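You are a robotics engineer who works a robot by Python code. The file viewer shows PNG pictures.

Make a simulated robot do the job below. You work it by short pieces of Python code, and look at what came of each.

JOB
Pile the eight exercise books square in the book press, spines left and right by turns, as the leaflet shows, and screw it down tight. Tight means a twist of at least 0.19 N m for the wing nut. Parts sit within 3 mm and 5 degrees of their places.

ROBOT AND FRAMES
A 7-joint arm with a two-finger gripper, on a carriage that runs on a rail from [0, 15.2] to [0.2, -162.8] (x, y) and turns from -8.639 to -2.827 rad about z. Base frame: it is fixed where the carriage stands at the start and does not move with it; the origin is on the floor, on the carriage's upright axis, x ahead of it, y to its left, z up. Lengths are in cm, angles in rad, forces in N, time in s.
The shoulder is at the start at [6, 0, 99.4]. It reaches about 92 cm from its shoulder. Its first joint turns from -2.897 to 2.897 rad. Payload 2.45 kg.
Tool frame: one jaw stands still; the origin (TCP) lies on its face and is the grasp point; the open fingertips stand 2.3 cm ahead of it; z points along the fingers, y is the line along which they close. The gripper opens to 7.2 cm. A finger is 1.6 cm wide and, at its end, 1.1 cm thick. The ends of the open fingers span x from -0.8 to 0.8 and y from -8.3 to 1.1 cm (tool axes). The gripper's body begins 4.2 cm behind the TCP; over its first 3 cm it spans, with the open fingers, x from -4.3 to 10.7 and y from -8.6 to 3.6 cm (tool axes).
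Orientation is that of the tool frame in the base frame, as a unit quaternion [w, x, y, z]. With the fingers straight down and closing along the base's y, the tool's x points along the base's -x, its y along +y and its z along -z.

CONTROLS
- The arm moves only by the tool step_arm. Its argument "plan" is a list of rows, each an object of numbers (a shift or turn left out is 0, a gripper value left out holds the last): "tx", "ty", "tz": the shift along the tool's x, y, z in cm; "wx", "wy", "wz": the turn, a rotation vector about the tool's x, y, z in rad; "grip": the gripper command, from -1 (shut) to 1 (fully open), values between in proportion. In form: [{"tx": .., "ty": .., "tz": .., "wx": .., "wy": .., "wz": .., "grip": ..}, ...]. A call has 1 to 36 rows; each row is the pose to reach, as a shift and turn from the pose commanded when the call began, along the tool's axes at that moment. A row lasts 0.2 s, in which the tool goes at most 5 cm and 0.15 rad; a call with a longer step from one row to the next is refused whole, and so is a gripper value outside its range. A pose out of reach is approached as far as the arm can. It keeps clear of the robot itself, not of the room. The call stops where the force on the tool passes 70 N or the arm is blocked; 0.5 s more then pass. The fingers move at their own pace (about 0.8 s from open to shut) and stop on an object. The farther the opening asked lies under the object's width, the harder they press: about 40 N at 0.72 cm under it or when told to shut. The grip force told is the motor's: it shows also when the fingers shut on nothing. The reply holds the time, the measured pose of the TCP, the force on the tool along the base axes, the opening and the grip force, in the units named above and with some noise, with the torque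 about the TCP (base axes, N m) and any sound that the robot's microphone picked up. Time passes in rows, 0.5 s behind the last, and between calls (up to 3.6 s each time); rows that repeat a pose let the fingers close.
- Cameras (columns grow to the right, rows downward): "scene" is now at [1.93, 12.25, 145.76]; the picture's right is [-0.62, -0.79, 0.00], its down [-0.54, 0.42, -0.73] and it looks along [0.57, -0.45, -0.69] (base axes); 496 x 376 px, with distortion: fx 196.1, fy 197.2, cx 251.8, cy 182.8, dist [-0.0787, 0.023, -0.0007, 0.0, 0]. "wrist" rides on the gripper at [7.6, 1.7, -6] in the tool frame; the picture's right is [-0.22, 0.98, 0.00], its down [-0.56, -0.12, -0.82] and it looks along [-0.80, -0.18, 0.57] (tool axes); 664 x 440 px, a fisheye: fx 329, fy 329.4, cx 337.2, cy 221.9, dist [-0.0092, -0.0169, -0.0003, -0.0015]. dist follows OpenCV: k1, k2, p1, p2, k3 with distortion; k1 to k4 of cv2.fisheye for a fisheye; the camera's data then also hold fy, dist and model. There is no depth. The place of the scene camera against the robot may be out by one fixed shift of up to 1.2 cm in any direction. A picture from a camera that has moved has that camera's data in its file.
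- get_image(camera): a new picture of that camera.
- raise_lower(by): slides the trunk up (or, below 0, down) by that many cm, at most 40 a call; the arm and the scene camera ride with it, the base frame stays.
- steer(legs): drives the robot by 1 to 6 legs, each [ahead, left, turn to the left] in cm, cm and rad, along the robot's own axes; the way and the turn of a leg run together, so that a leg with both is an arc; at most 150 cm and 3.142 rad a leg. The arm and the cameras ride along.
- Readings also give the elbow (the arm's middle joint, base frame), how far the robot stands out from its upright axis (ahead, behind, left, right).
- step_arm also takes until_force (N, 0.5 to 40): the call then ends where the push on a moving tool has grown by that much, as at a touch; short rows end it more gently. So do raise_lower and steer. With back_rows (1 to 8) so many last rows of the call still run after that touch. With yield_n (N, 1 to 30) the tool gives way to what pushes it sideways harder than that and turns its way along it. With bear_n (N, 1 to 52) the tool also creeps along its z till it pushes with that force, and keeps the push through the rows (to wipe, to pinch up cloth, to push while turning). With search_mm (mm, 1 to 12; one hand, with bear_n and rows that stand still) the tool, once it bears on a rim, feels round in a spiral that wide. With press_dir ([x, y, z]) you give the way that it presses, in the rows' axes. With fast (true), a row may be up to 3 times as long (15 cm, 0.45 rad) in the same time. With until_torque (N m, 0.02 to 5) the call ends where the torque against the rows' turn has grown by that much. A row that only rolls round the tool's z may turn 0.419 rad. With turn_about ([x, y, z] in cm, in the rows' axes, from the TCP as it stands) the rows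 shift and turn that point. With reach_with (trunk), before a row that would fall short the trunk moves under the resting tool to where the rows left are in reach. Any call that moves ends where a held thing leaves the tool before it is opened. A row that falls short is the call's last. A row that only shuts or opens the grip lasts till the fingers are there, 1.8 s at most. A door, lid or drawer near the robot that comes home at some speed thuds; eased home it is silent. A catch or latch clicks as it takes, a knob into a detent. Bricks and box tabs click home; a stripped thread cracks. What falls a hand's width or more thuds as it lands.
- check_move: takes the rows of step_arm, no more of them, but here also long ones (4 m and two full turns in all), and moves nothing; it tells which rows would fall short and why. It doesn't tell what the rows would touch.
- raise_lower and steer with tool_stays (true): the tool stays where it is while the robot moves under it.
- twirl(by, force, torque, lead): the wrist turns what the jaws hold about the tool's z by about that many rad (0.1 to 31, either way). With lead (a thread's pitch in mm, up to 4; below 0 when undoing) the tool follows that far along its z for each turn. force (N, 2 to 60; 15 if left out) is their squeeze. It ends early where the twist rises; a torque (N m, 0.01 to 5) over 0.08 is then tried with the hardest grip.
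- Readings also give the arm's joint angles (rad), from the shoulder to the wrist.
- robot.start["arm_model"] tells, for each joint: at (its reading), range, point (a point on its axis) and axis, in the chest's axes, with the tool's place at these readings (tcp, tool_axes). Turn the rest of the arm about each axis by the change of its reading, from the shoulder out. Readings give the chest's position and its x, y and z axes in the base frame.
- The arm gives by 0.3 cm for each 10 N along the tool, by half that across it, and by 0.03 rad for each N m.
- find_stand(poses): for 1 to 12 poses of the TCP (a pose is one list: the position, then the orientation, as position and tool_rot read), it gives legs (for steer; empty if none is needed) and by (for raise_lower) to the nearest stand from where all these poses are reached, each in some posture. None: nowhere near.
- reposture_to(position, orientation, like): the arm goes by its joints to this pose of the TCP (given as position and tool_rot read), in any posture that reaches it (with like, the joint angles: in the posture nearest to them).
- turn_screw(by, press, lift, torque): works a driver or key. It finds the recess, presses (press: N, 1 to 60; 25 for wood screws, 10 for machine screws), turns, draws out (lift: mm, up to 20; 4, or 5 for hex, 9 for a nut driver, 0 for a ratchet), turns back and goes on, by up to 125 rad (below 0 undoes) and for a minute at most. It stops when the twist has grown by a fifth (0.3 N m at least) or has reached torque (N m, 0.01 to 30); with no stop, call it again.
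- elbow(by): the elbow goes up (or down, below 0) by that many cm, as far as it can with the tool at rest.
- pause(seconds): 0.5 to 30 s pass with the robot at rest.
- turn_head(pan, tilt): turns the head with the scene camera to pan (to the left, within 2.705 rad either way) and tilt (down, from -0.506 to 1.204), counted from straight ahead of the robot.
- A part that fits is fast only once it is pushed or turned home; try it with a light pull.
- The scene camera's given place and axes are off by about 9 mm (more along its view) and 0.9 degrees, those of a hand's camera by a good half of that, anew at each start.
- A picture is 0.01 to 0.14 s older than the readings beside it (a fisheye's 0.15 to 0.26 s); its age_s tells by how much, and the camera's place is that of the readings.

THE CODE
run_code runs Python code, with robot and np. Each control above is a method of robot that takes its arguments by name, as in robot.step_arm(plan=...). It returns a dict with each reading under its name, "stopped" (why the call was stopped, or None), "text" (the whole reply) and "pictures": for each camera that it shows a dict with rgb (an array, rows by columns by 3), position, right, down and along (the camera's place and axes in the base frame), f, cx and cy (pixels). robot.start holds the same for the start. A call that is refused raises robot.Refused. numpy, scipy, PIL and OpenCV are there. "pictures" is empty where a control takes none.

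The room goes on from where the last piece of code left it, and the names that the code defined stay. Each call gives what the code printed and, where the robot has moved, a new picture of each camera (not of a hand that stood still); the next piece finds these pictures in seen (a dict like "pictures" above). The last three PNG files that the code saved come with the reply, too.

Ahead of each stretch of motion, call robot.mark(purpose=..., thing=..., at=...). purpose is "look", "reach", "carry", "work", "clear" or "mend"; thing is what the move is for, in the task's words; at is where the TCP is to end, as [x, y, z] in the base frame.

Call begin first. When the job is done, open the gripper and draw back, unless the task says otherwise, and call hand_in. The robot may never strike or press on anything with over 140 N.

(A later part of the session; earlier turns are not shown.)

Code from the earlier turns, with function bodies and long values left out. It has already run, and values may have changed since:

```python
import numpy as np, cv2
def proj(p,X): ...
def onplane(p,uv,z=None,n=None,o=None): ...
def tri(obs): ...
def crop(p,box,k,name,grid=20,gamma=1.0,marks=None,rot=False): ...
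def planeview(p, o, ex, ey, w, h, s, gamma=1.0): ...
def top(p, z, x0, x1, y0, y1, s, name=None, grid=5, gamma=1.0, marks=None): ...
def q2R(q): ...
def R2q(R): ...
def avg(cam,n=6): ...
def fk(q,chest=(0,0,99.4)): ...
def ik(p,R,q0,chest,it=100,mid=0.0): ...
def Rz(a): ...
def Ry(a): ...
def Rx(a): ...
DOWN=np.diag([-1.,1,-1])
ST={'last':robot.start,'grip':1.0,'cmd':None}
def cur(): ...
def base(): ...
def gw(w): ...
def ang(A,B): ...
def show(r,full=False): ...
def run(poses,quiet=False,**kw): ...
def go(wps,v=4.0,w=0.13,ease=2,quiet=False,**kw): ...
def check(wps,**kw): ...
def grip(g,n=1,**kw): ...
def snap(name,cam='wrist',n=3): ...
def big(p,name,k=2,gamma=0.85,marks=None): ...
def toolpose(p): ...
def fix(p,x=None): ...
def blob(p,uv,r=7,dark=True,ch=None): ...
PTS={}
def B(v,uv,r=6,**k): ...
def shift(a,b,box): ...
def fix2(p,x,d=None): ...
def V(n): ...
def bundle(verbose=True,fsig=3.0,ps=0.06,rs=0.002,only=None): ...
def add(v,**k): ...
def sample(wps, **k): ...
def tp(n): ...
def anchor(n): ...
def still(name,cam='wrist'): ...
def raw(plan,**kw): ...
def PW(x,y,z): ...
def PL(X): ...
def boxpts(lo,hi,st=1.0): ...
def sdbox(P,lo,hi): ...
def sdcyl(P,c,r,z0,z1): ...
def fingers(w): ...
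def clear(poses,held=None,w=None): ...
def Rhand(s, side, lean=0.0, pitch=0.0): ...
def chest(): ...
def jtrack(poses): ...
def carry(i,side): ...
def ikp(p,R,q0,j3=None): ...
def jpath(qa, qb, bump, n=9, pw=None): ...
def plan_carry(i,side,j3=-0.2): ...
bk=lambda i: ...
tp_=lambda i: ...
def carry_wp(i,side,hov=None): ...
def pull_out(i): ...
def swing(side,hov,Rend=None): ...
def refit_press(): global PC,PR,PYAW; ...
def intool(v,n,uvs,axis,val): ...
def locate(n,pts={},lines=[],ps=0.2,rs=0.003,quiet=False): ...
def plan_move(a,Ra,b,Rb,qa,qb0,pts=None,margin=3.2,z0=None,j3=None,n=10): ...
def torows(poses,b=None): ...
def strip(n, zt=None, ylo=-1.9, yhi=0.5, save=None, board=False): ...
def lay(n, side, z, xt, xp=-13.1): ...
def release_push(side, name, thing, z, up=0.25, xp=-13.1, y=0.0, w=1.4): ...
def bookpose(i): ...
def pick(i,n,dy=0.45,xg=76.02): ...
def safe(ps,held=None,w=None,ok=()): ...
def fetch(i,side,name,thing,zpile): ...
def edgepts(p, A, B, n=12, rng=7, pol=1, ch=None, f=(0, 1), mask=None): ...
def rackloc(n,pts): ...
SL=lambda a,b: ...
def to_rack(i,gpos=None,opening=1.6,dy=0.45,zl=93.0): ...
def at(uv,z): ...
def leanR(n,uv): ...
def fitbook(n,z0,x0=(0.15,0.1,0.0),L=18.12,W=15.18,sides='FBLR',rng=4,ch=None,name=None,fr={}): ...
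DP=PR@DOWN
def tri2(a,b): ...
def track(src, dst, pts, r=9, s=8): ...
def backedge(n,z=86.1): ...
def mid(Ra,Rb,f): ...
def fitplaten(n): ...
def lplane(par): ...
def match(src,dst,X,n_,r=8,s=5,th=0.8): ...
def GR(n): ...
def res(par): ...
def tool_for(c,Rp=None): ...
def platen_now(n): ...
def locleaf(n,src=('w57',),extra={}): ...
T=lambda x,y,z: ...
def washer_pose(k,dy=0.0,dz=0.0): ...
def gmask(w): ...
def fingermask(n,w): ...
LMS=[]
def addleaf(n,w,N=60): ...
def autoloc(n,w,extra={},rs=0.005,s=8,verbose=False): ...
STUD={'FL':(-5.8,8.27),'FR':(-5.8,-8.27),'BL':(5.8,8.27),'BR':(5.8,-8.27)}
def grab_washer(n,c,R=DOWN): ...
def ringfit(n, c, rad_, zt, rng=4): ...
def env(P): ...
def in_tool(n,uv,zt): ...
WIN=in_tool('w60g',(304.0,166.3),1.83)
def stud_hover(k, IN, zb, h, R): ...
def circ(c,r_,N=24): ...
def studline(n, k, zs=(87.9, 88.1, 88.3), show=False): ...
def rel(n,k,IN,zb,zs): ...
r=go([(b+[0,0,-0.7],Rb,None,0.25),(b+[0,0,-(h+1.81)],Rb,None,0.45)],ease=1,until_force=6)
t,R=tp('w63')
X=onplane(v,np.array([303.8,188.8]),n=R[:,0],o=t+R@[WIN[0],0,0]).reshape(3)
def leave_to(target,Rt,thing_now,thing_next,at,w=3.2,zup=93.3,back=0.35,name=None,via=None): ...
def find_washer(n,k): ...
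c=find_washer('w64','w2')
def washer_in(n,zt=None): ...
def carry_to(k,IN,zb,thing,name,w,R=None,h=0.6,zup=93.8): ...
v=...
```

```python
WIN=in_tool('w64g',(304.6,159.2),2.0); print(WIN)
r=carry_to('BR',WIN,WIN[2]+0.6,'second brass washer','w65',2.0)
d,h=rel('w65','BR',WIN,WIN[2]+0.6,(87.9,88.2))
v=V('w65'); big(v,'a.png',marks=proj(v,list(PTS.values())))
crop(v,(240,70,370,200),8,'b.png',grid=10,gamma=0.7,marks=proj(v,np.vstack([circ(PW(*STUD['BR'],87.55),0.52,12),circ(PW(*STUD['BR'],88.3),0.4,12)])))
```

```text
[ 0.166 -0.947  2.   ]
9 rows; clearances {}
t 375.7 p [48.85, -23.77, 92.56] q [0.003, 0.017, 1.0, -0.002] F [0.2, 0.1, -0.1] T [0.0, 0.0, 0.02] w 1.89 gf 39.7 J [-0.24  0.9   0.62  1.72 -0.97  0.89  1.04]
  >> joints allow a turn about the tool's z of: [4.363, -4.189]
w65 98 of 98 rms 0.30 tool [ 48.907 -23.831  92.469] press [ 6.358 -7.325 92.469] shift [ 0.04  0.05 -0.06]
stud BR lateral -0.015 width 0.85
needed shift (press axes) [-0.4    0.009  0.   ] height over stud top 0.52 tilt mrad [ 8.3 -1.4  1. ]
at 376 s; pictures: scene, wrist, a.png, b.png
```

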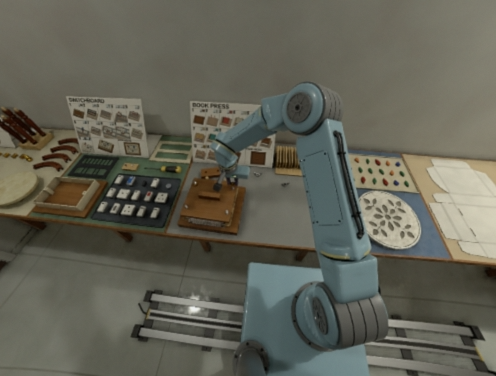

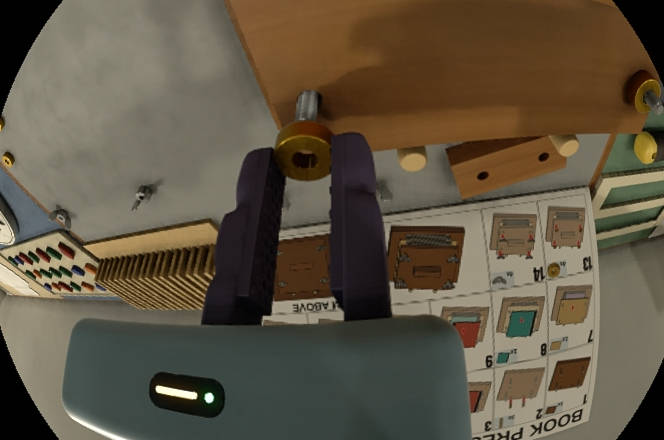

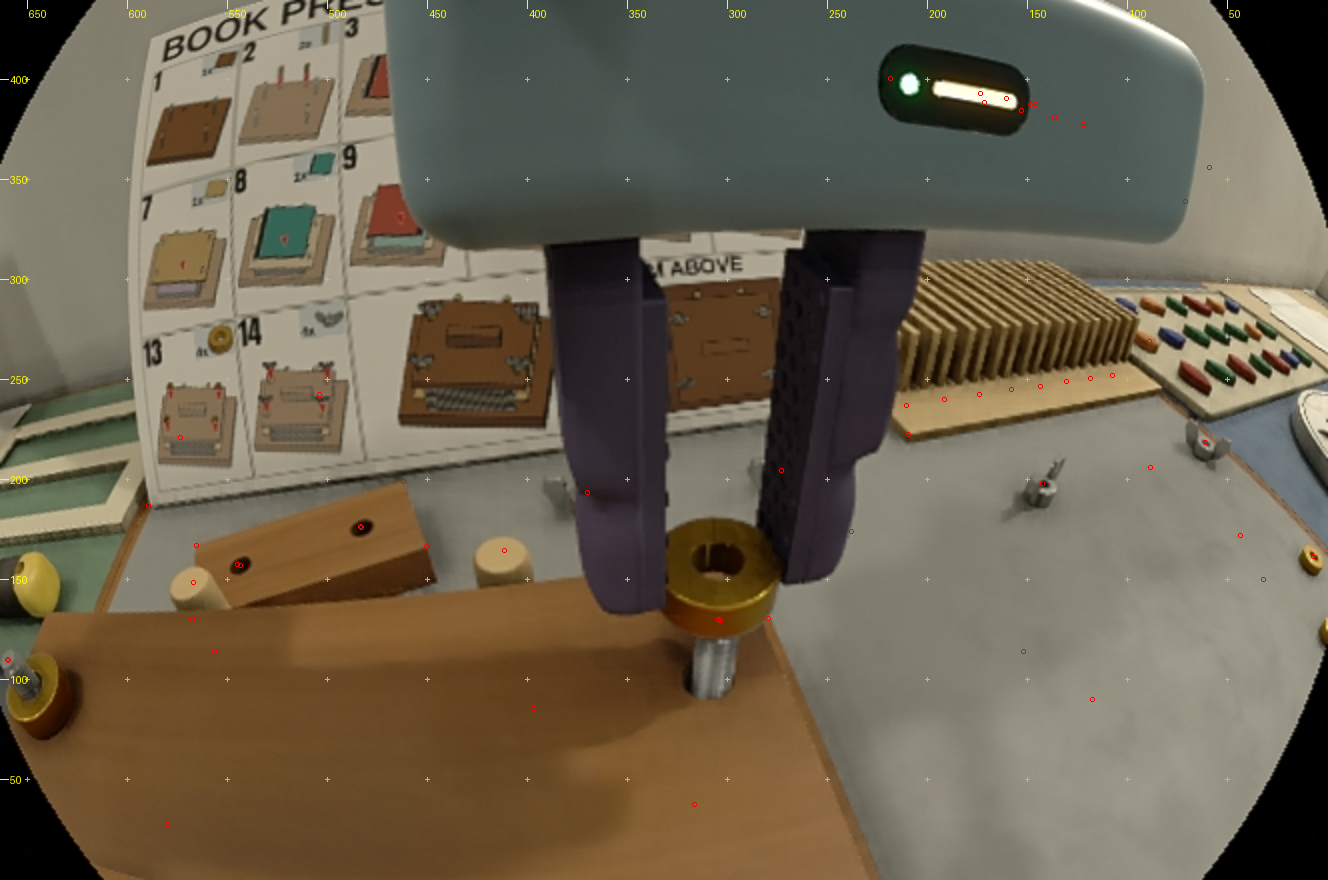

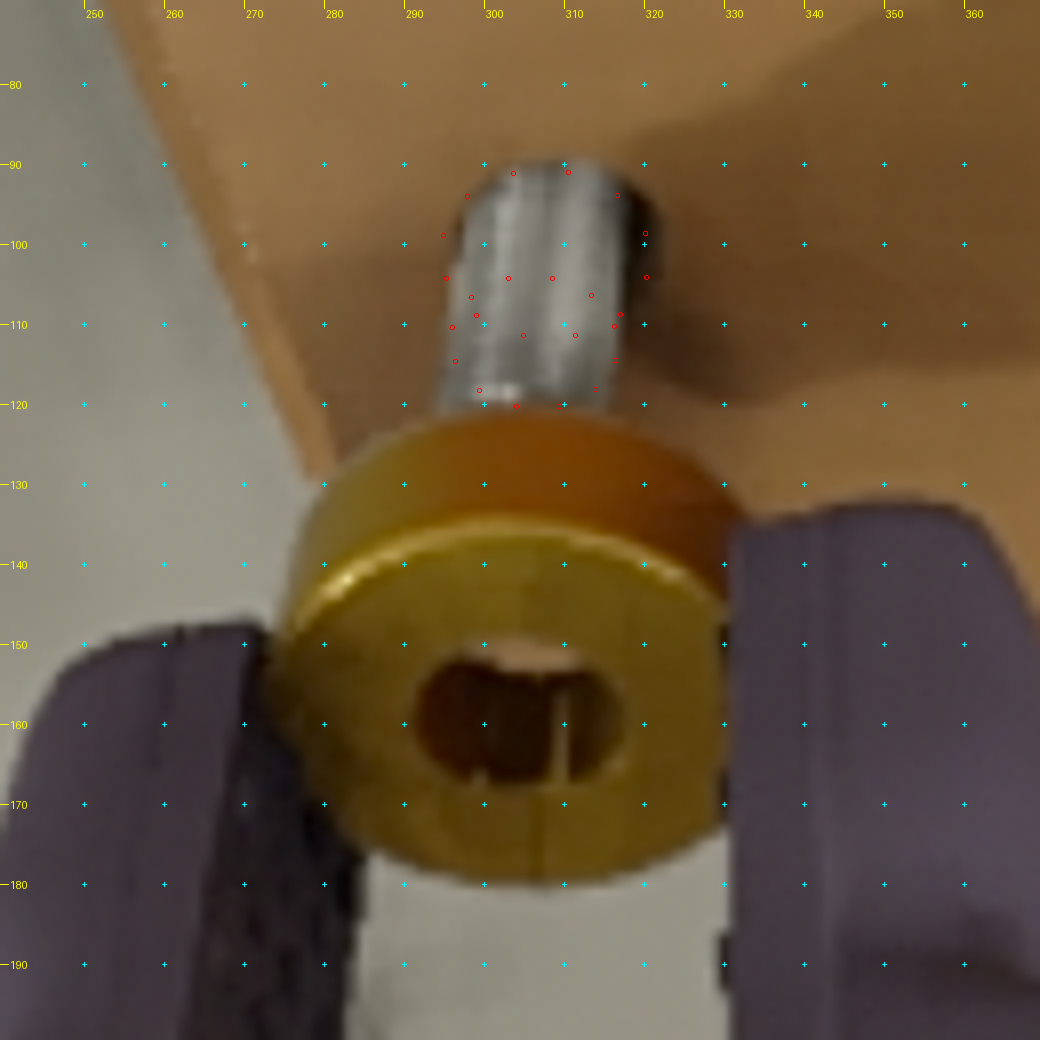

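```python
def centre(n,k,IN,zb,w,d,h,hend=0.25,tol=0.07,zs=(87.8,88.0),tries=3):
    for i in range(tries):
        if np.linalg.norm(d)<tol: break
        b,Rb=base(); e=b+d+[0,0,min(0,hend-h)]
        r=run([(b+0.7*(e-b),Rb,None),(e,Rb,None)]); n=n+'+'; p=still(n); autoloc(n,w)
        d,h=rel(n,k,IN,zb,zs)
    return n,d,h
def slide_on(n,d,h,w):
    b,Rb=base()
    r=go([(b+d+[0,0,-h-0.4],Rb,None,0.27),(b+d+[0,0,-(h+1.74)],Rb,None,0.45)],ease=1,until_force=6)
    p=still(n); print(ST['last']['wrist_force']); autoloc(n,w)
    crop(V(n),(240,70,370,220),7,'b.png',grid=10,gamma=0.7); return r
n,d,h=centre('w65','BR',WIN,WIN[2]+0.6,2.0,d,h)
if np.linalg.norm(d)<0.09: r=slide_on('w66',d,h,2.0)
```

```text
t 376.9 p [48.51, -23.78, 92.12] q [0.003, 0.017, 1.0, -0.002] F [-0.4, 0.5, -0.4] T [0.0, -0.01, 0.02] w 1.89 gf 39.7 J [-0.25  0.9   0.61  1.74 -0.97  0.87  1.06]
  >> joints allow a turn about the tool's z of: [4.363, -4.189]
w65+ 100 of 100 rms 0.26 tool [ 48.511 -23.774  92.181] press [ 5.961 -7.283 92.181] shift [0.08 0.05 0.06]
stud BR lateral -0.020 width 0.86
needed shift (press axes) [-0.005 -0.042  0.   ] height over stud top 0.23 tilt mrad [ 6.8 -1.5  0.7]
t 379.1 p [48.47, -23.87, 90.31] q [0.002, 0.017, 1.0, -0.002] F [-0.3, -0.7, 1.3] T [0.0, 0.0, 0.03] w 1.89 gf 40.0 J [-0.25  0.94  0.61  1.74 -1.01  0.85  1.1 ]
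  >> joints allow a turn about the tool's z of: [4.363, -4.189]
[-0.2, -0.7, 1.4]
w66 97 of 97 rms 0.28 tool [ 48.548 -23.815  90.257] press [ 5.999 -7.322 90.257] shift [ 0.13  0.05 -0.01]
at 380 s; pictures: scene, wrist, b.png
```

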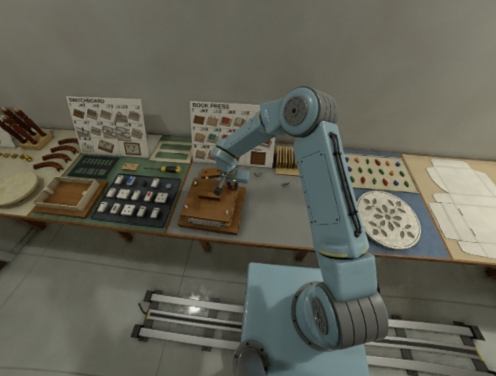

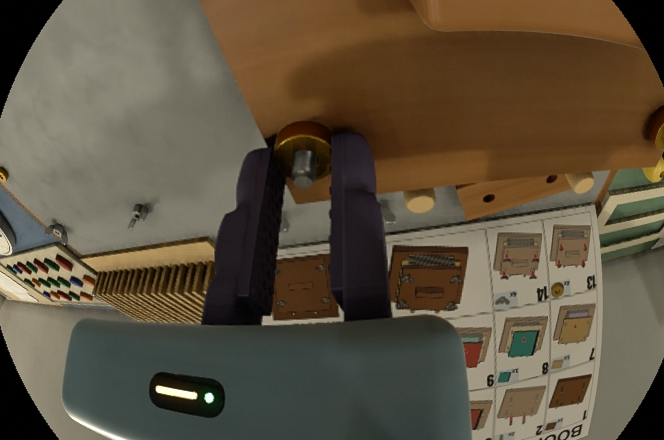

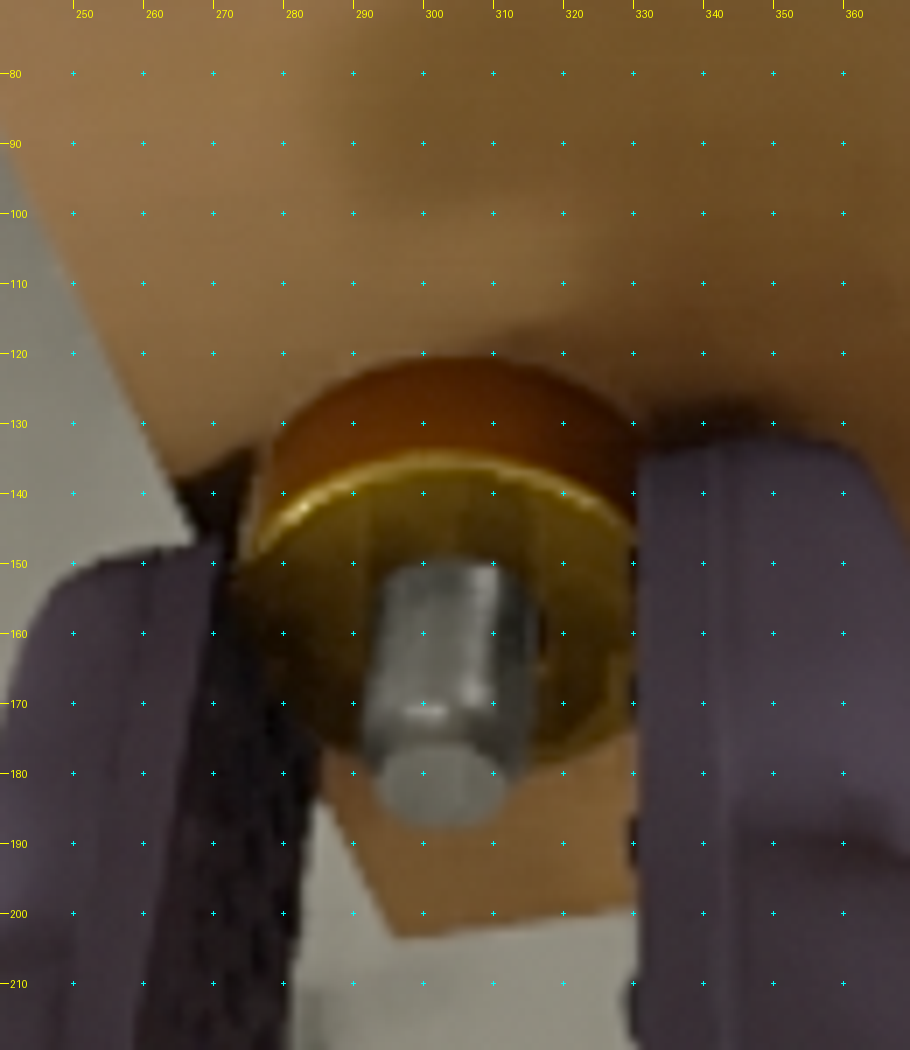

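```python
for k in ('w3','w4'):
    print(k,np.round(ikp(washer_pose(k),DOWN,np.array([0.5,1.0,0.55,2.1,-1.3,0.5,0.7]),0.55),2))
p=leave_to(washer_pose('w3',0.5,4.0),DOWN,'second brass washer','third brass washer',washer_pose('w3'),name='w67')
c=find_washer('w67','w3')
```

```text
w3 [ 0.65  1.03  0.53  2.14 -1.62  0.52  0.99]
w4 [ 0.58  1.02  0.53  2.32 -1.96  0.54  1.44]
16 rows; clearances {('fing', 'stud'): (1.93, 2)}
t 383.8 p [46.23, -64.83, 84.62] q [-0.001, 0.001, 1.0, 0.0] F [-0.4, 0.3, -0.1] T [0.03, 0.0, 0.03] w 3.24 gf 0.1 J [ 0.51  0.87  0.38  2.16 -1.21  0.37  0.75]
  >> joints allow a turn about the tool's z of: [4.712, -3.84]
w3 seen at [ 46.07 -66.26  78.72] model [ 46.11 -66.18  78.72]
at 384 s; pictures: scene, wrist, a.png
```

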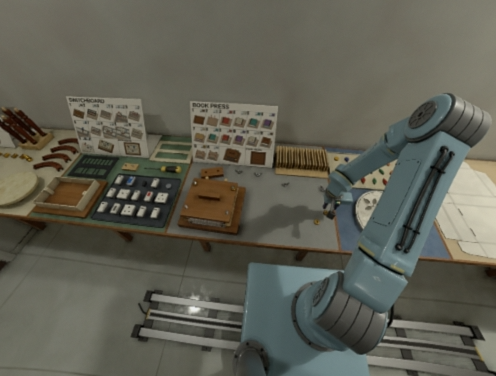

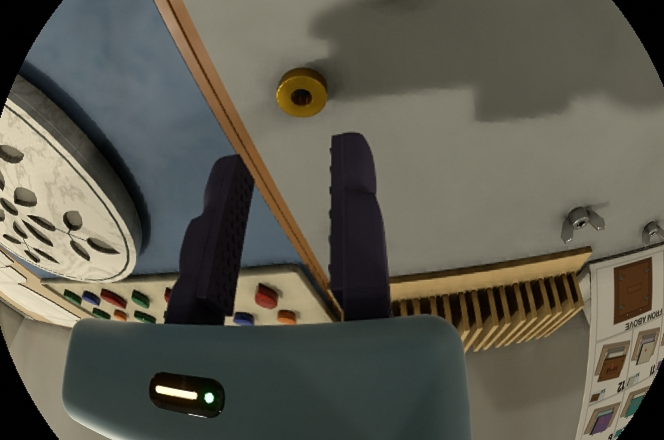

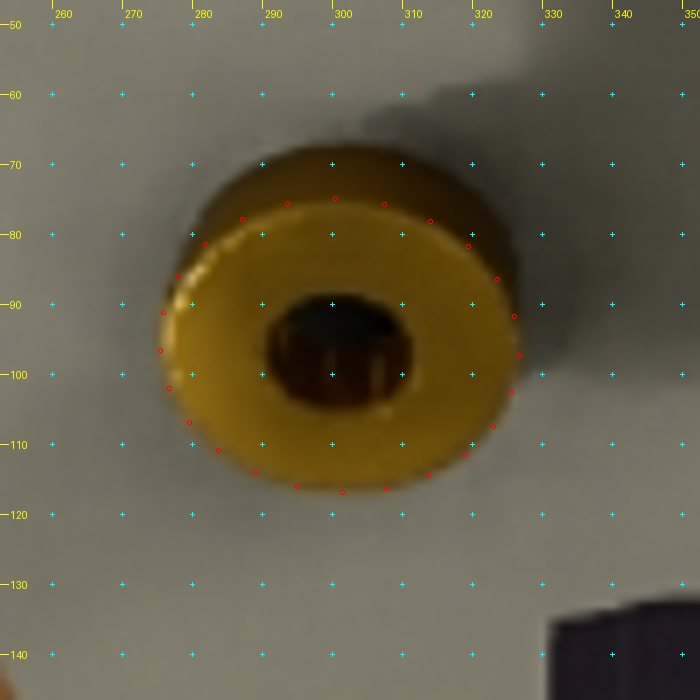

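```python
print(onplane(V('w67'),np.array([(181,0),(207,60),(238,120)],float),z=78.1).round(2))
def grab_washer(n,c,R=DOWN):
    anchor(n); g=np.array([c[0],c[1],80.47])+R@[0,1.05,0]; yv=R[:,1]
    wp=[(g+0.5*yv+[0,0,1.2],R,None,1.5),(g+0.45*yv+[0,0,0.05],R,None,0.7),(g+0.02*yv,R,None,0.4)]
    ps=sample(wp,ease=1)+[(wp[-1][0],R,-1.0)]*3
    r=run(ps); p=still(n+'g'); return r
r=grab_washer('w67',c); assert 1.8<r['gripper_width']<2.3
print(tp('w67g')[0],ST['last']['position']); WIN=washer_in('w67g')
crop(V('w67g'),(230,100,370,220),7,'a.png',grid=10,gamma=0.6,marks=proj(V('w67g'),tp('w67g')[0]+circ(WIN,1.1)@tp('w67g')[1].T))
```

```text
[[ 40.3  -69.67  78.1 ]
 [ 43.38 -69.79  78.1 ]
 [ 46.93 -69.78  78.1 ]]
t 386.9 p [46.16, -65.12, 80.52] q [-0.001, 0.001, 1.0, 0.0] F [0.4, 0.6, 0.4] T [-0.01, -0.01, 0.01] w 1.93 gf 39.8 J [ 0.42  0.95  0.24  2.14 -1.31  0.24  0.92]
  >> mean force: [-0.28, 0.07, 0.2]
  >> joints allow a turn about the tool's z of: [4.712, -4.014]
[ 46.119 -65.084  80.442] [46.16, -65.12, 80.52]
washer in hand [ 0.247 -0.904  1.682] (np.float64(304.56), np.float64(163.95))
at 387 s; pictures: scene, wrist, a.png
```

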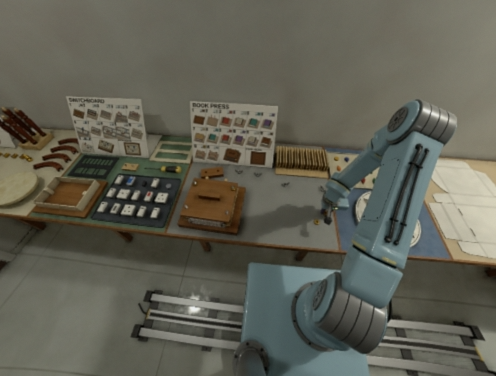

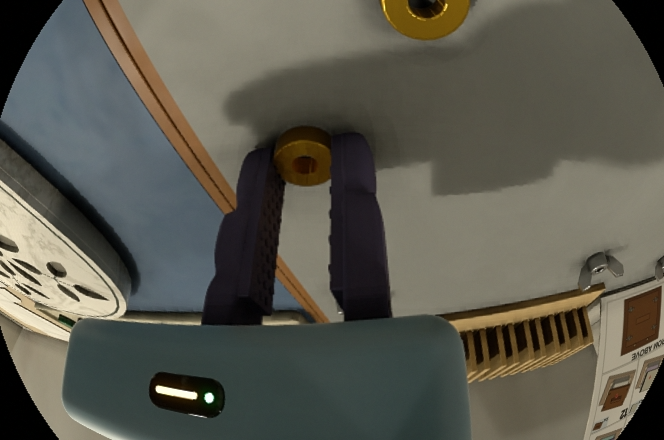

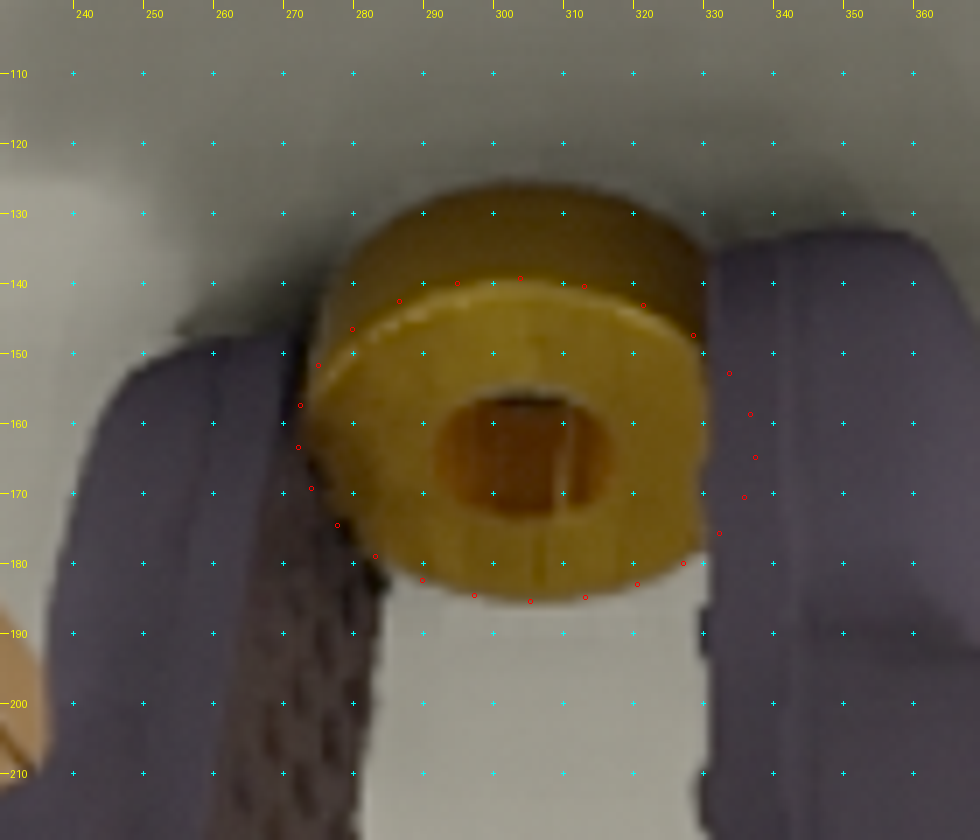

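```python
WIN=in_tool('w67g',(304.4,164.3),1.8); print(WIN)
def carry_to(k,IN,zb,thing,name,w,R=None,h=0.6,zup=93.8):
    R=DP if R is None else R
    hv=stud_hover(k,IN,zb,h,R); b,Rb=base(); Lb=PL(b); L=PL(hv)
    f=np.clip((-15.5-Lb[1])/(L[1]-Lb[1]),0.3,0.8) if Lb[1]<-20 else 0.4
    m=b+(hv-b)*f; m[2]=zup-0.5
    dirn=(hv-m); dirn[2]=0; dn=np.linalg.norm(dirn); m2=hv-dirn/dn*min(2.0,dn*0.4); m2[2]=max(zup,hv[2]+0.8)
    wp=[(b+[0,0,2.5],Rb,None,1.5),(m,mid(Rb,R,0.7),None,4.3),(m2,R,None,4.0),(hv+[0,0,0.4],R,None,1.2),(hv,R,None,0.5)]
    ps=sample(wp,w=0.145,ease=1); safe(ps[1:-4],None,w)
    rr=robot.check_move(plan=torows(ps[:36])); assert 'every row' in rr['text'],rr['text']
    robot.mark(purpose='carry',thing=thing,at=(hv-[0,0,2.4]).tolist())
    r=run(ps); p=still(name); autoloc(name,w); return r
r=carry_to('FL',WIN,WIN[2]+0.6,'third brass washer','w68',2.0,zup=94.4)
d,h=rel('w68','FL',WIN,WIN[2]+0.6,(87.9,88.2))
v=V('w68'); big(v,'a.png',marks=proj(v,list(PTS.values())))
crop(v,(240,70,370,200),8,'b.png',grid=10,gamma=0.7,marks=proj(v,np.vstack([circ(PW(*STUD['FL'],87.55),0.52,12),circ(PW(*STUD['FL'],88.3),0.4,12)])))
```

```text
[ 0.119 -0.955  1.8  ]
15 rows; clearances {('fing', 'handle'): (1.85, 11)}
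t 391.8 p [37.5, -6.64, 92.31] q [0.001, 0.02, 1.0, 0.0] F [0.0, 1.1, 0.0] T [0.03, -0.02, -0.02] w 1.93 gf 39.6 J [-0.64  0.99  0.63  1.51 -0.97  1.02  1.28]
  >> joints allow a turn about the tool's z of: [3.84, -4.363]
w68 12 of 12 rms 0.20 tool [37.533 -6.61  92.387] press [-5.627  9.475 92.387] shift [-0.07  0.    0.03]
stud FL lateral -0.045 width 0.81
needed shift (press axes) [-0.061 -0.29   0.   ] height over stud top 0.63 tilt mrad [1.3 2.2 4.8]
at 392 s; pictures: scene, wrist, a.png, b.png
```

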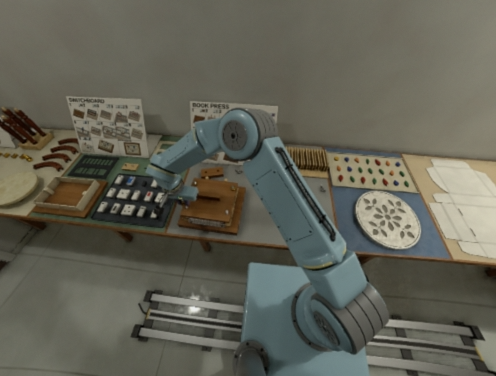

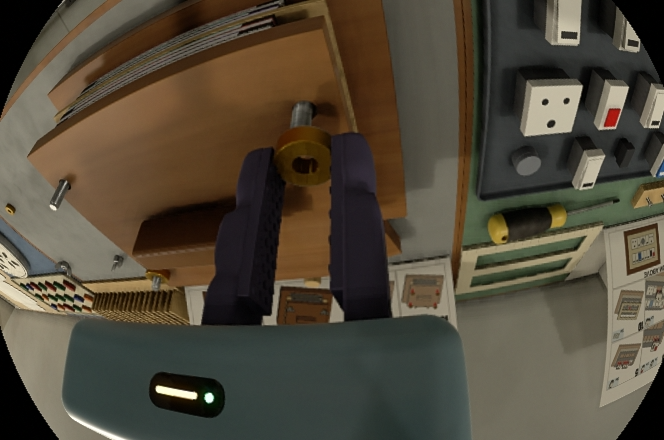

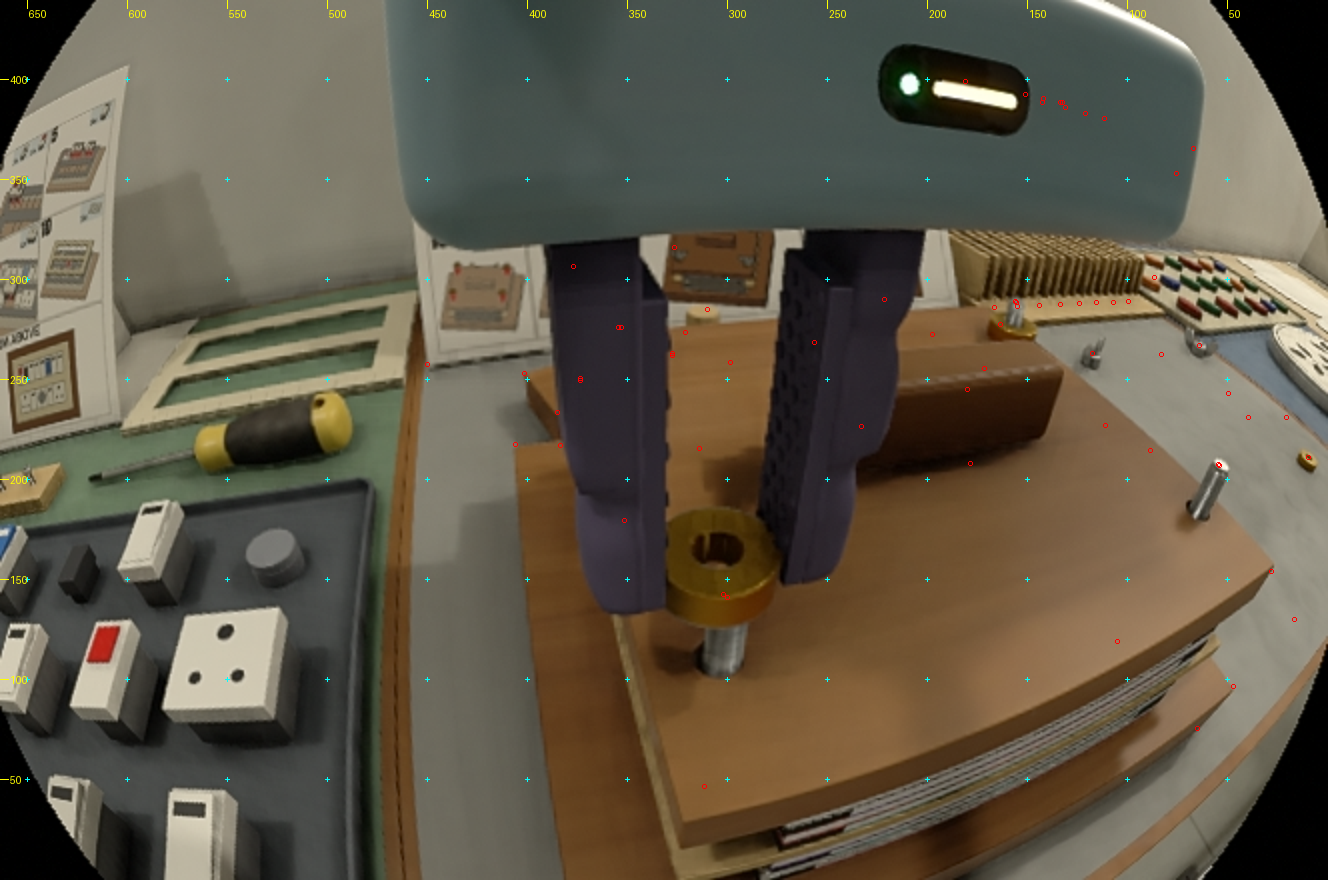

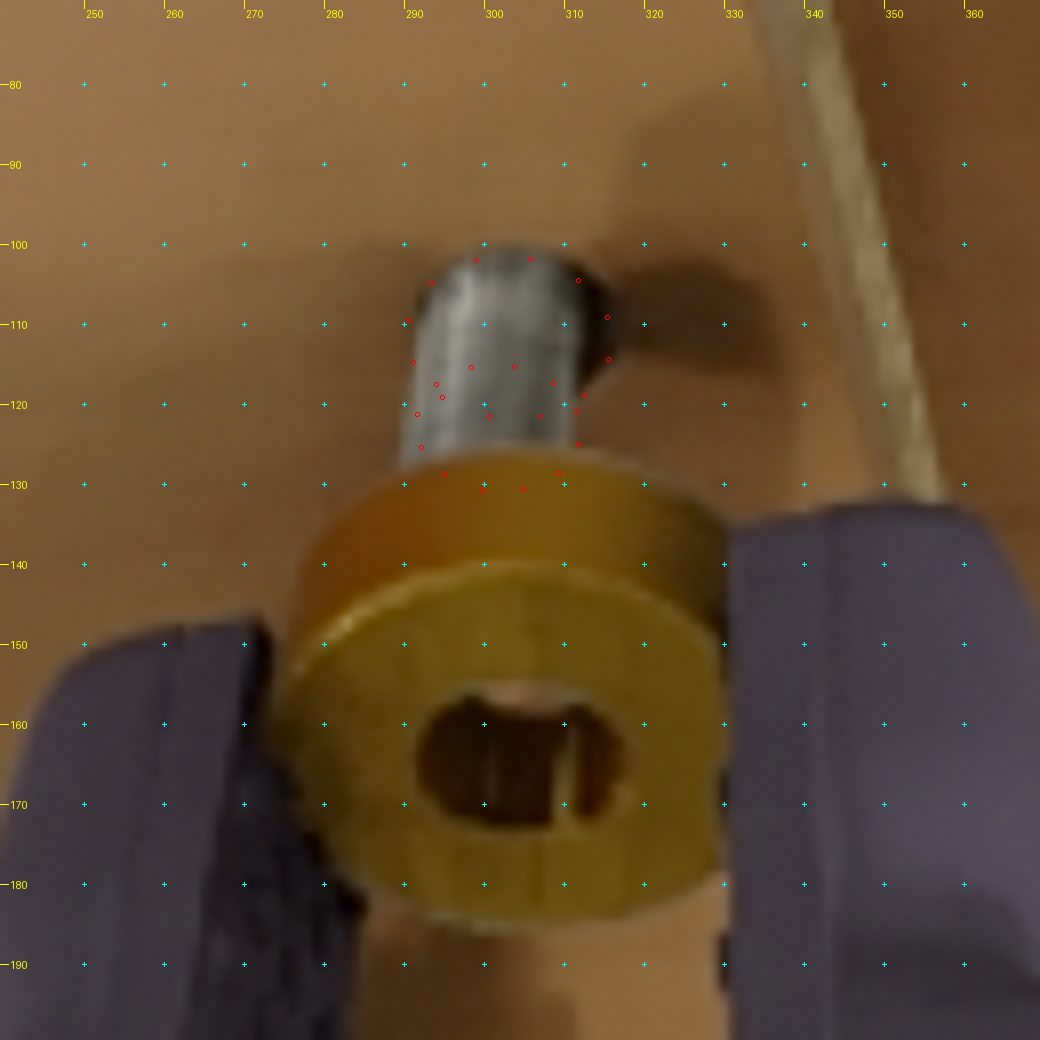

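```python
def addpts(n,items):
    for uv,z_ in items: LMS.append((n,onplane(V(n),np.array(uv,float),z=z_).reshape(3),np.array([0,0,1.0])))
addpts('w68',[((322,29),87.55),((28,155),87.55),((54,207),89.36),((405,217),81.0),((491,227),79.2),((565,231),79.2)])
n,d,h=centre('w68','FL',WIN,WIN[2]+0.6,2.0,d,h)
if np.linalg.norm(d)<0.09: r=slide_on('w69',d,h,2.0)
```

```text
t 392.9 p [37.51, -6.94, 91.9] q [0.0, 0.021, 1.0, 0.001] F [1.0, -0.6, -0.5] T [0.03, -0.03, -0.02] w 1.93 gf 39.7 J [-0.63  1.    0.62  1.52 -0.97  1.    1.29]
  >> joints allow a turn about the tool's z of: [3.84, -4.363]
w68+ 16 of 16 rms 0.31 tool [37.47  -6.845 91.965] press [-5.681  9.239 91.965] shift [ 0.02  0.03 -0.  ]
stud FL lateral -0.005 width 0.83
needed shift (press axes) [ 0.011 -0.016  0.   ] height over stud top 0.21 tilt mrad [1.4 2.9 6. ]
t 395.1 p [37.49, -6.83, 90.08] q [0.001, 0.02, 1.0, 0.0] F [0.6, 0.4, 2.6] T [-0.06, 0.01, 0.02] w 1.93 gf 40.3 J [-0.64  1.02  0.61  1.52 -0.98  0.97  1.31]
  >> joints allow a turn about the tool's z of: [3.84, -4.363]
[-0.4, -0.5, 2.4]
w69 9 of 10 rms 0.33 tool [37.54  -6.814 90.011] press [-5.613  9.272 90.011] shift [ 0.11  0.06 -0.03]
at 396 s; pictures: scene, wrist, b.png
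```

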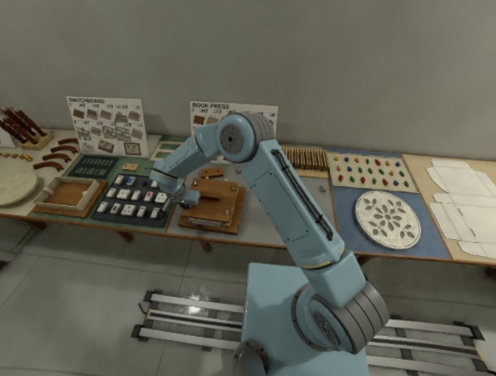

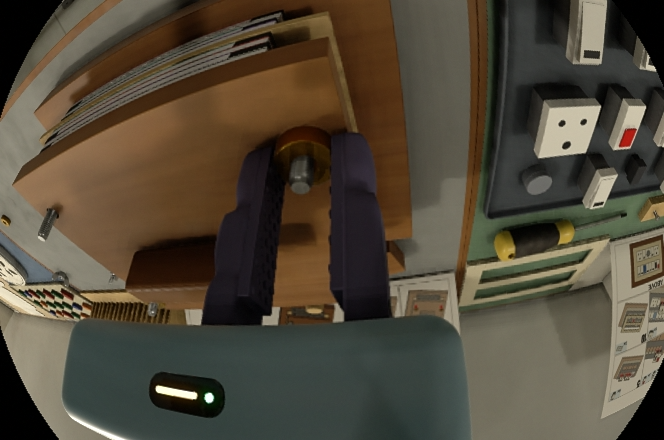

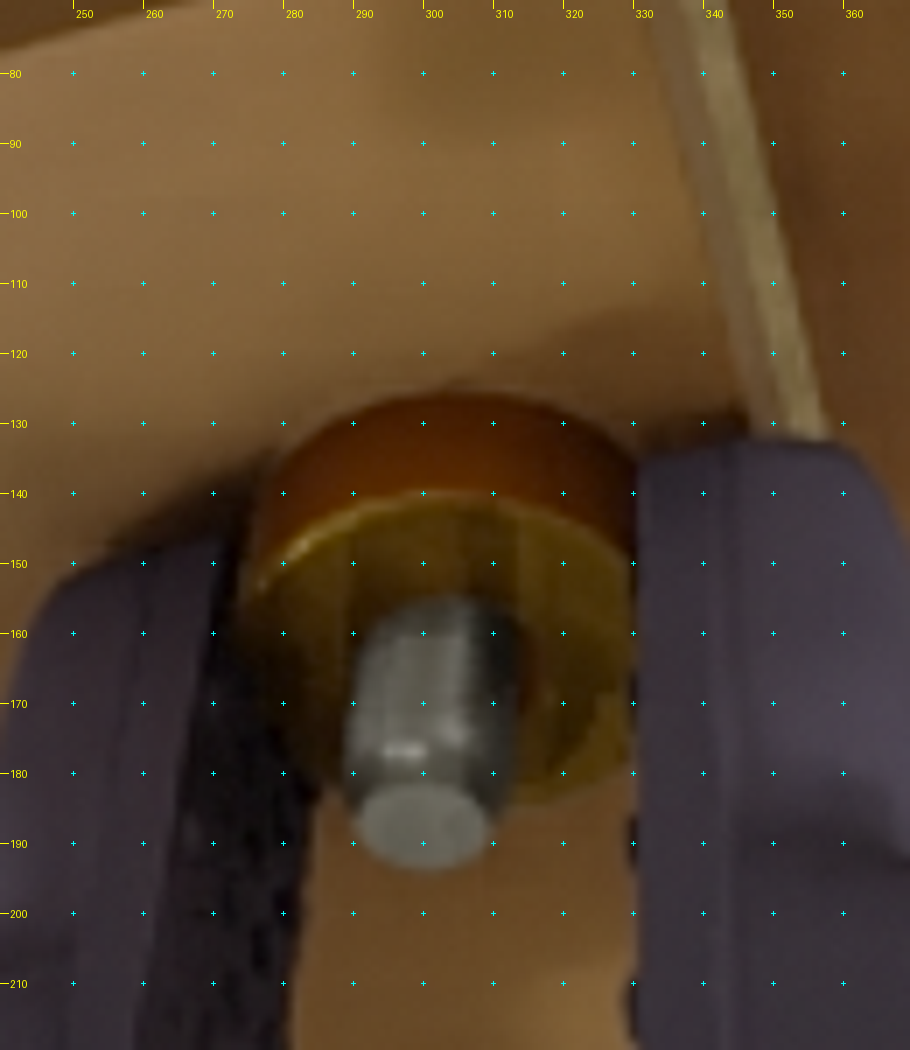

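```python
p=leave_to(washer_pose('w4',0.5,4.0),DOWN,'third brass washer','fourth brass washer',washer_pose('w4'),name='w70',zup=93.5)
c=find_washer('w70','w4')
```

```text
19 rows; clearances {('fing', 'stud'): (1.76, 2)}
t 400.5 p [41.31, -59.87, 84.6] q [0.002, 0.002, 1.0, 0.0] F [0.1, -0.8, 0.5] T [-0.02, -0.01, -0.02] w 3.23 gf 0.2 J [ 0.24  0.8   0.16  2.35 -1.75  0.13  1.56]
  >> joints allow a turn about the tool's z of: [1.745, -5.76]
w4 seen at [ 41.09 -61.48  78.72] model [ 41.2  -61.67  78.72]
at 401 s; pictures: scene, wrist, a.png
```

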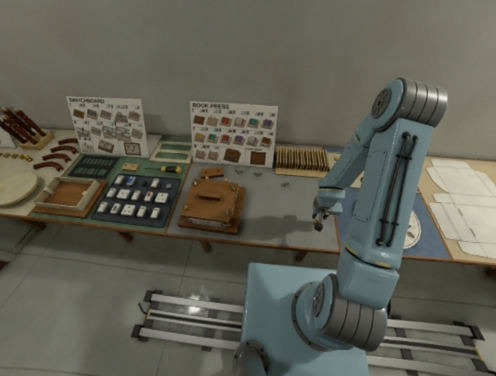

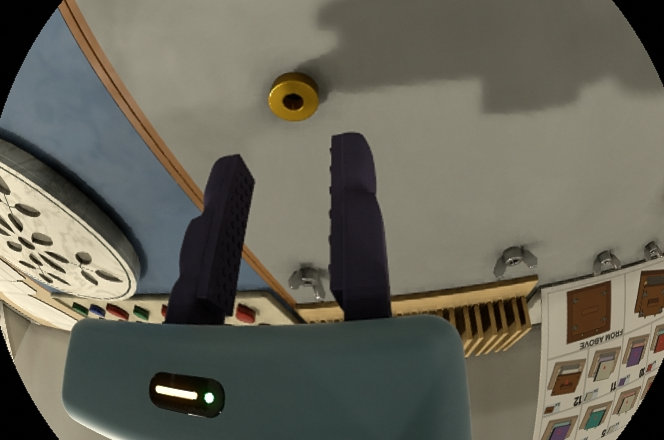

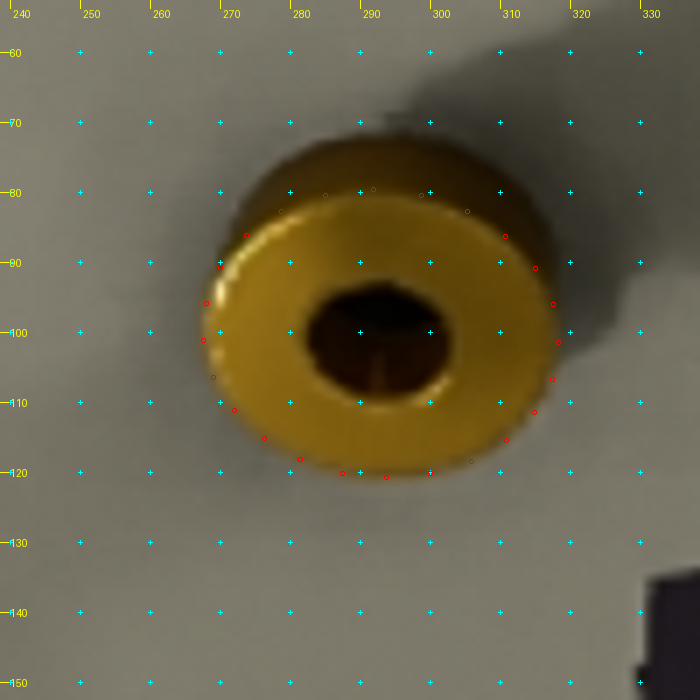

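```python
q=np.array(ST['last']['joint angles'])
g=np.array([c[0],c[1]+1.05,80.47])
for j3 in (0.16,0.08,0.0): 
    qq=q.copy()
    for z_ in (83.5,82.5,81.5,80.47): qq=ikp(np.r_[g[:2],z_],DOWN,qq,j3)
    print(j3,np.round(qq,2))
anchor('w70'); yv=DOWN[:,1]
wp=[(g+0.5*yv+[0,0,1.2],DOWN,None,1.5),(g+0.45*yv+[0,0,0.05],DOWN,None,0.7),(g+0.02*yv,DOWN,None,0.4),(g+[0,0,2.5],DOWN,None,1.5),(PW(-5,-15.5,93.3),DP,None,4.3)]
print(robot.check_move(plan=torows(sample(wp,ease=1)))['text'])
```

```text
0.16 [ 0.27  0.93  0.18  2.32 -2.23  0.2   1.97]
0.08 [ 0.21  0.92  0.1   2.32 -2.49  0.15  2.27]
0.0 [ 0.17  0.92  0.05  2.32 -2.76  0.12  2.57]
every row is in reach
at 401 s; pictures: scene, wrist
```

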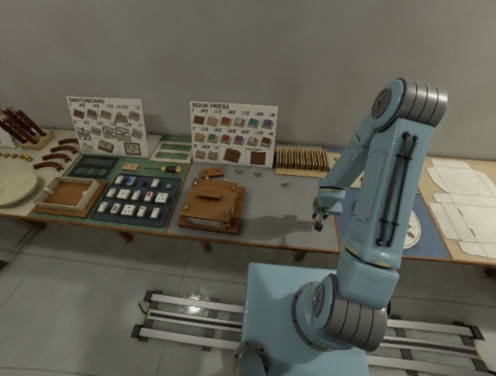

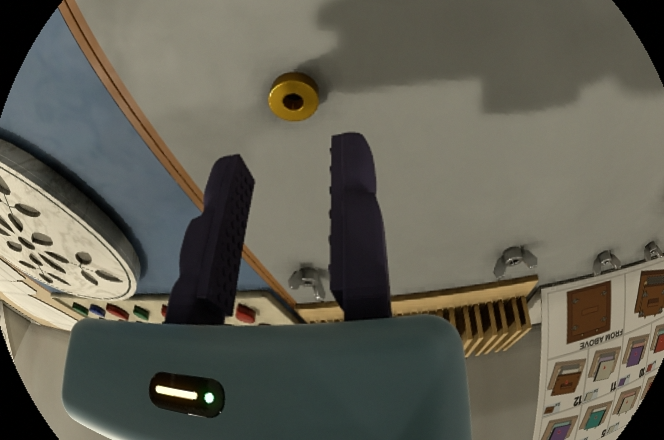

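```python
r=grab_washer('w70',c); assert 1.8<r['gripper_width']<2.3
print(tp('w70g')[0],ST['last']['position']); WIN=washer_in('w70g')
crop(V('w70g'),(230,100,370,220),7,'a.png',grid=10,gamma=0.6,marks=proj(V('w70g'),tp('w70g')[0]+circ(WIN,1.1)@tp('w70g')[1].T))
```

```text
t 403.5 p [40.98, -60.56, 80.49] q [0.002, 0.002, 1.0, 0.0] F [0.3, -0.7, -0.2] T [-0.04, 0.02, 0.01] w 2.06 gf 39.5 J [ 0.4   0.95  0.32  2.33 -2.07  0.32  1.72]
  >> mean force: [0.02, -0.37, -0.22]
  >> joints allow a turn about the tool's z of: [2.793, -5.585]
[ 41.037 -60.724  80.443] [40.98, -60.56, 80.49]
washer in hand [-0.021 -0.97   1.683] (np.float64(304.91), np.float64(169.6))
at 404 s; pictures: scene, wrist, a.png
```

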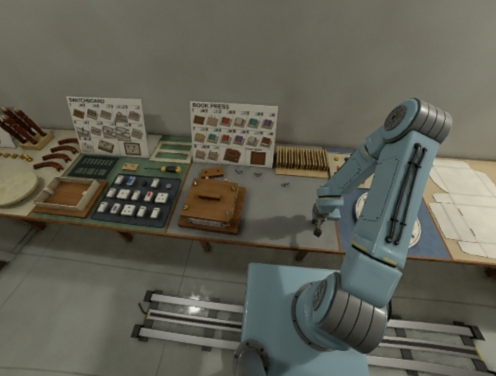

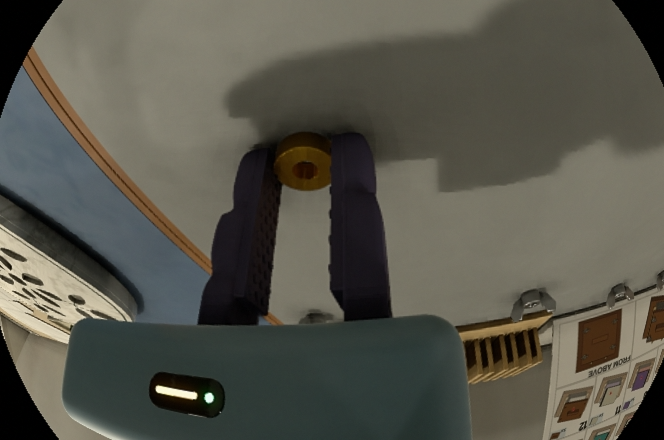

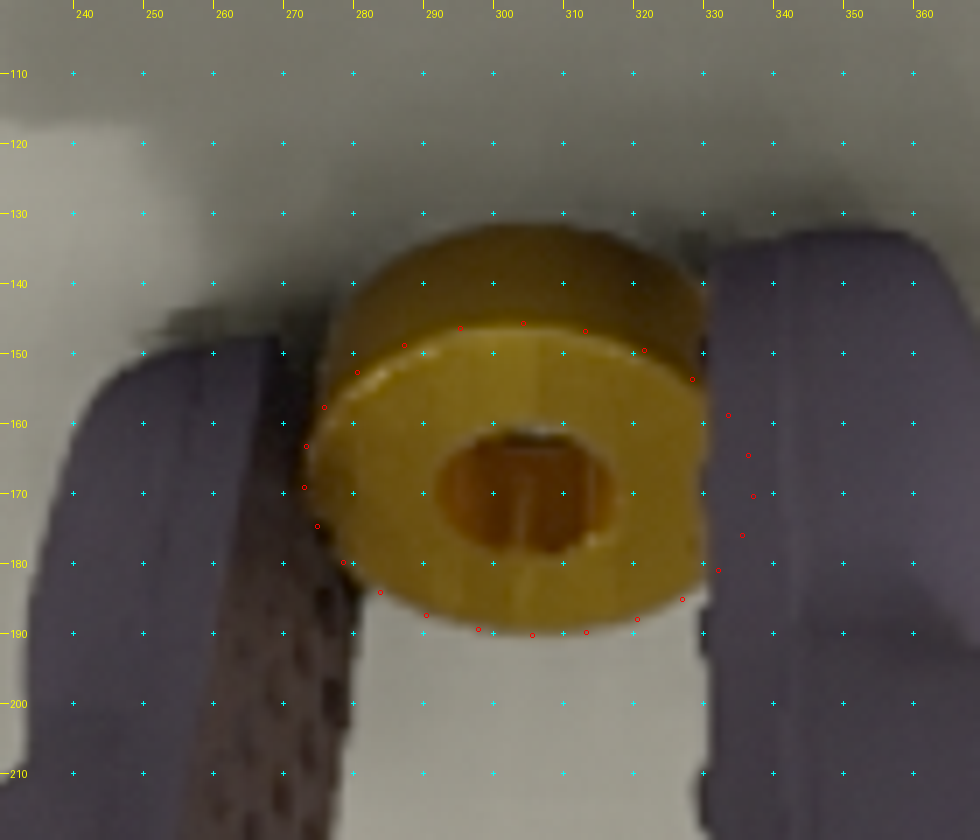

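```python
WIN=in_tool('w70g',(304.8,169.8),1.76); print(WIN)
r=carry_to('FR',WIN,WIN[2]+0.6,'fourth brass washer','w71',2.1,zup=93.6)
d,h=rel('w71','FR',WIN,WIN[2]+0.6,(87.9,88.2))
v=V('w71'); big(v,'a.png',marks=proj(v,list(PTS.values())))
crop(v,(240,70,370,200),8,'c.png',grid=10,gamma=0.7,marks=proj(v,np.vstack([circ(PW(*STUD['FR'],87.55),0.52,12),circ(PW(*STUD['FR'],88.3),0.4,12)])))
assert np.linalg.norm(d)<0.7
n,d,h=centre('w71','FR',WIN,WIN[2]+0.6,2.1,d,h)
if np.linalg.norm(d)<0.09: r=slide_on('w72',d,h,2.1)
```

```text
[-0.106 -1.004  1.76 ]
10 rows; clearances {}
t 407.3 p [36.54, -23.53, 92.5] q [0.001, 0.017, 1.0, 0.002] F [-0.2, -0.3, -1.0] T [-0.02, 0.01, 0.02] w 2.06 gf 39.8 J [-0.31  0.8   0.69  2.06 -1.1   0.71  1.5 ]
  >> joints allow a turn about the tool's z of: [4.538, -4.538]
w71 87 of 87 rms 0.23 tool [ 36.627 -23.491  92.356] press [-5.926 -7.427 92.356] shift [0.07 0.02 0.06]
stud FR lateral 0.005 width 0.79
needed shift (press axes) [0.023 0.154 0.   ] height over stud top 0.63 tilt mrad [-4.8  0.2  0.9]
t 408.5 p [36.48, -23.3, 92.09] q [0.0, 0.019, 1.0, 0.003] F [0.9, 0.0, 0.3] T [0.01, -0.02, -0.02] w 2.06 gf 39.7 J [-0.32  0.81  0.68  2.06 -1.1   0.7   1.51]
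  >> joints allow a turn about the tool's z of: [4.538, -4.538]
w71+ 83 of 84 rms 0.24 tool [ 36.638 -23.412  92.028] press [-5.917 -7.347 92.028] shift [ 0.06  0.09 -0.1 ]
stud FR lateral -0.040 width 0.82
needed shift (press axes) [0.002 0.033 0.   ] height over stud top 0.30 tilt mrad [-4.4  2.2 -1.2]
t 410.7 p [36.64, -23.3, 90.02] q [0.001, 0.017, 1.0, 0.003] F [-0.6, 1.0, 2.6] T [-0.07, -0.02, -0.01] w 2.06 gf 40.1 J [-0.34  0.85  0.65  2.06 -1.16  0.67  1.57]
  >> joints allow a turn about the tool's z of: [4.538, -4.538]
[-0.7, 0.8, 2.5]
w72 73 of 73 rms 0.13 tool [ 36.63  -23.344  90.114] press [-5.928 -7.279 90.114] shift [ 0.08 -0.05 -0.01]
at 411 s; pictures: scene, wrist, a.png, c.png, b.png
```

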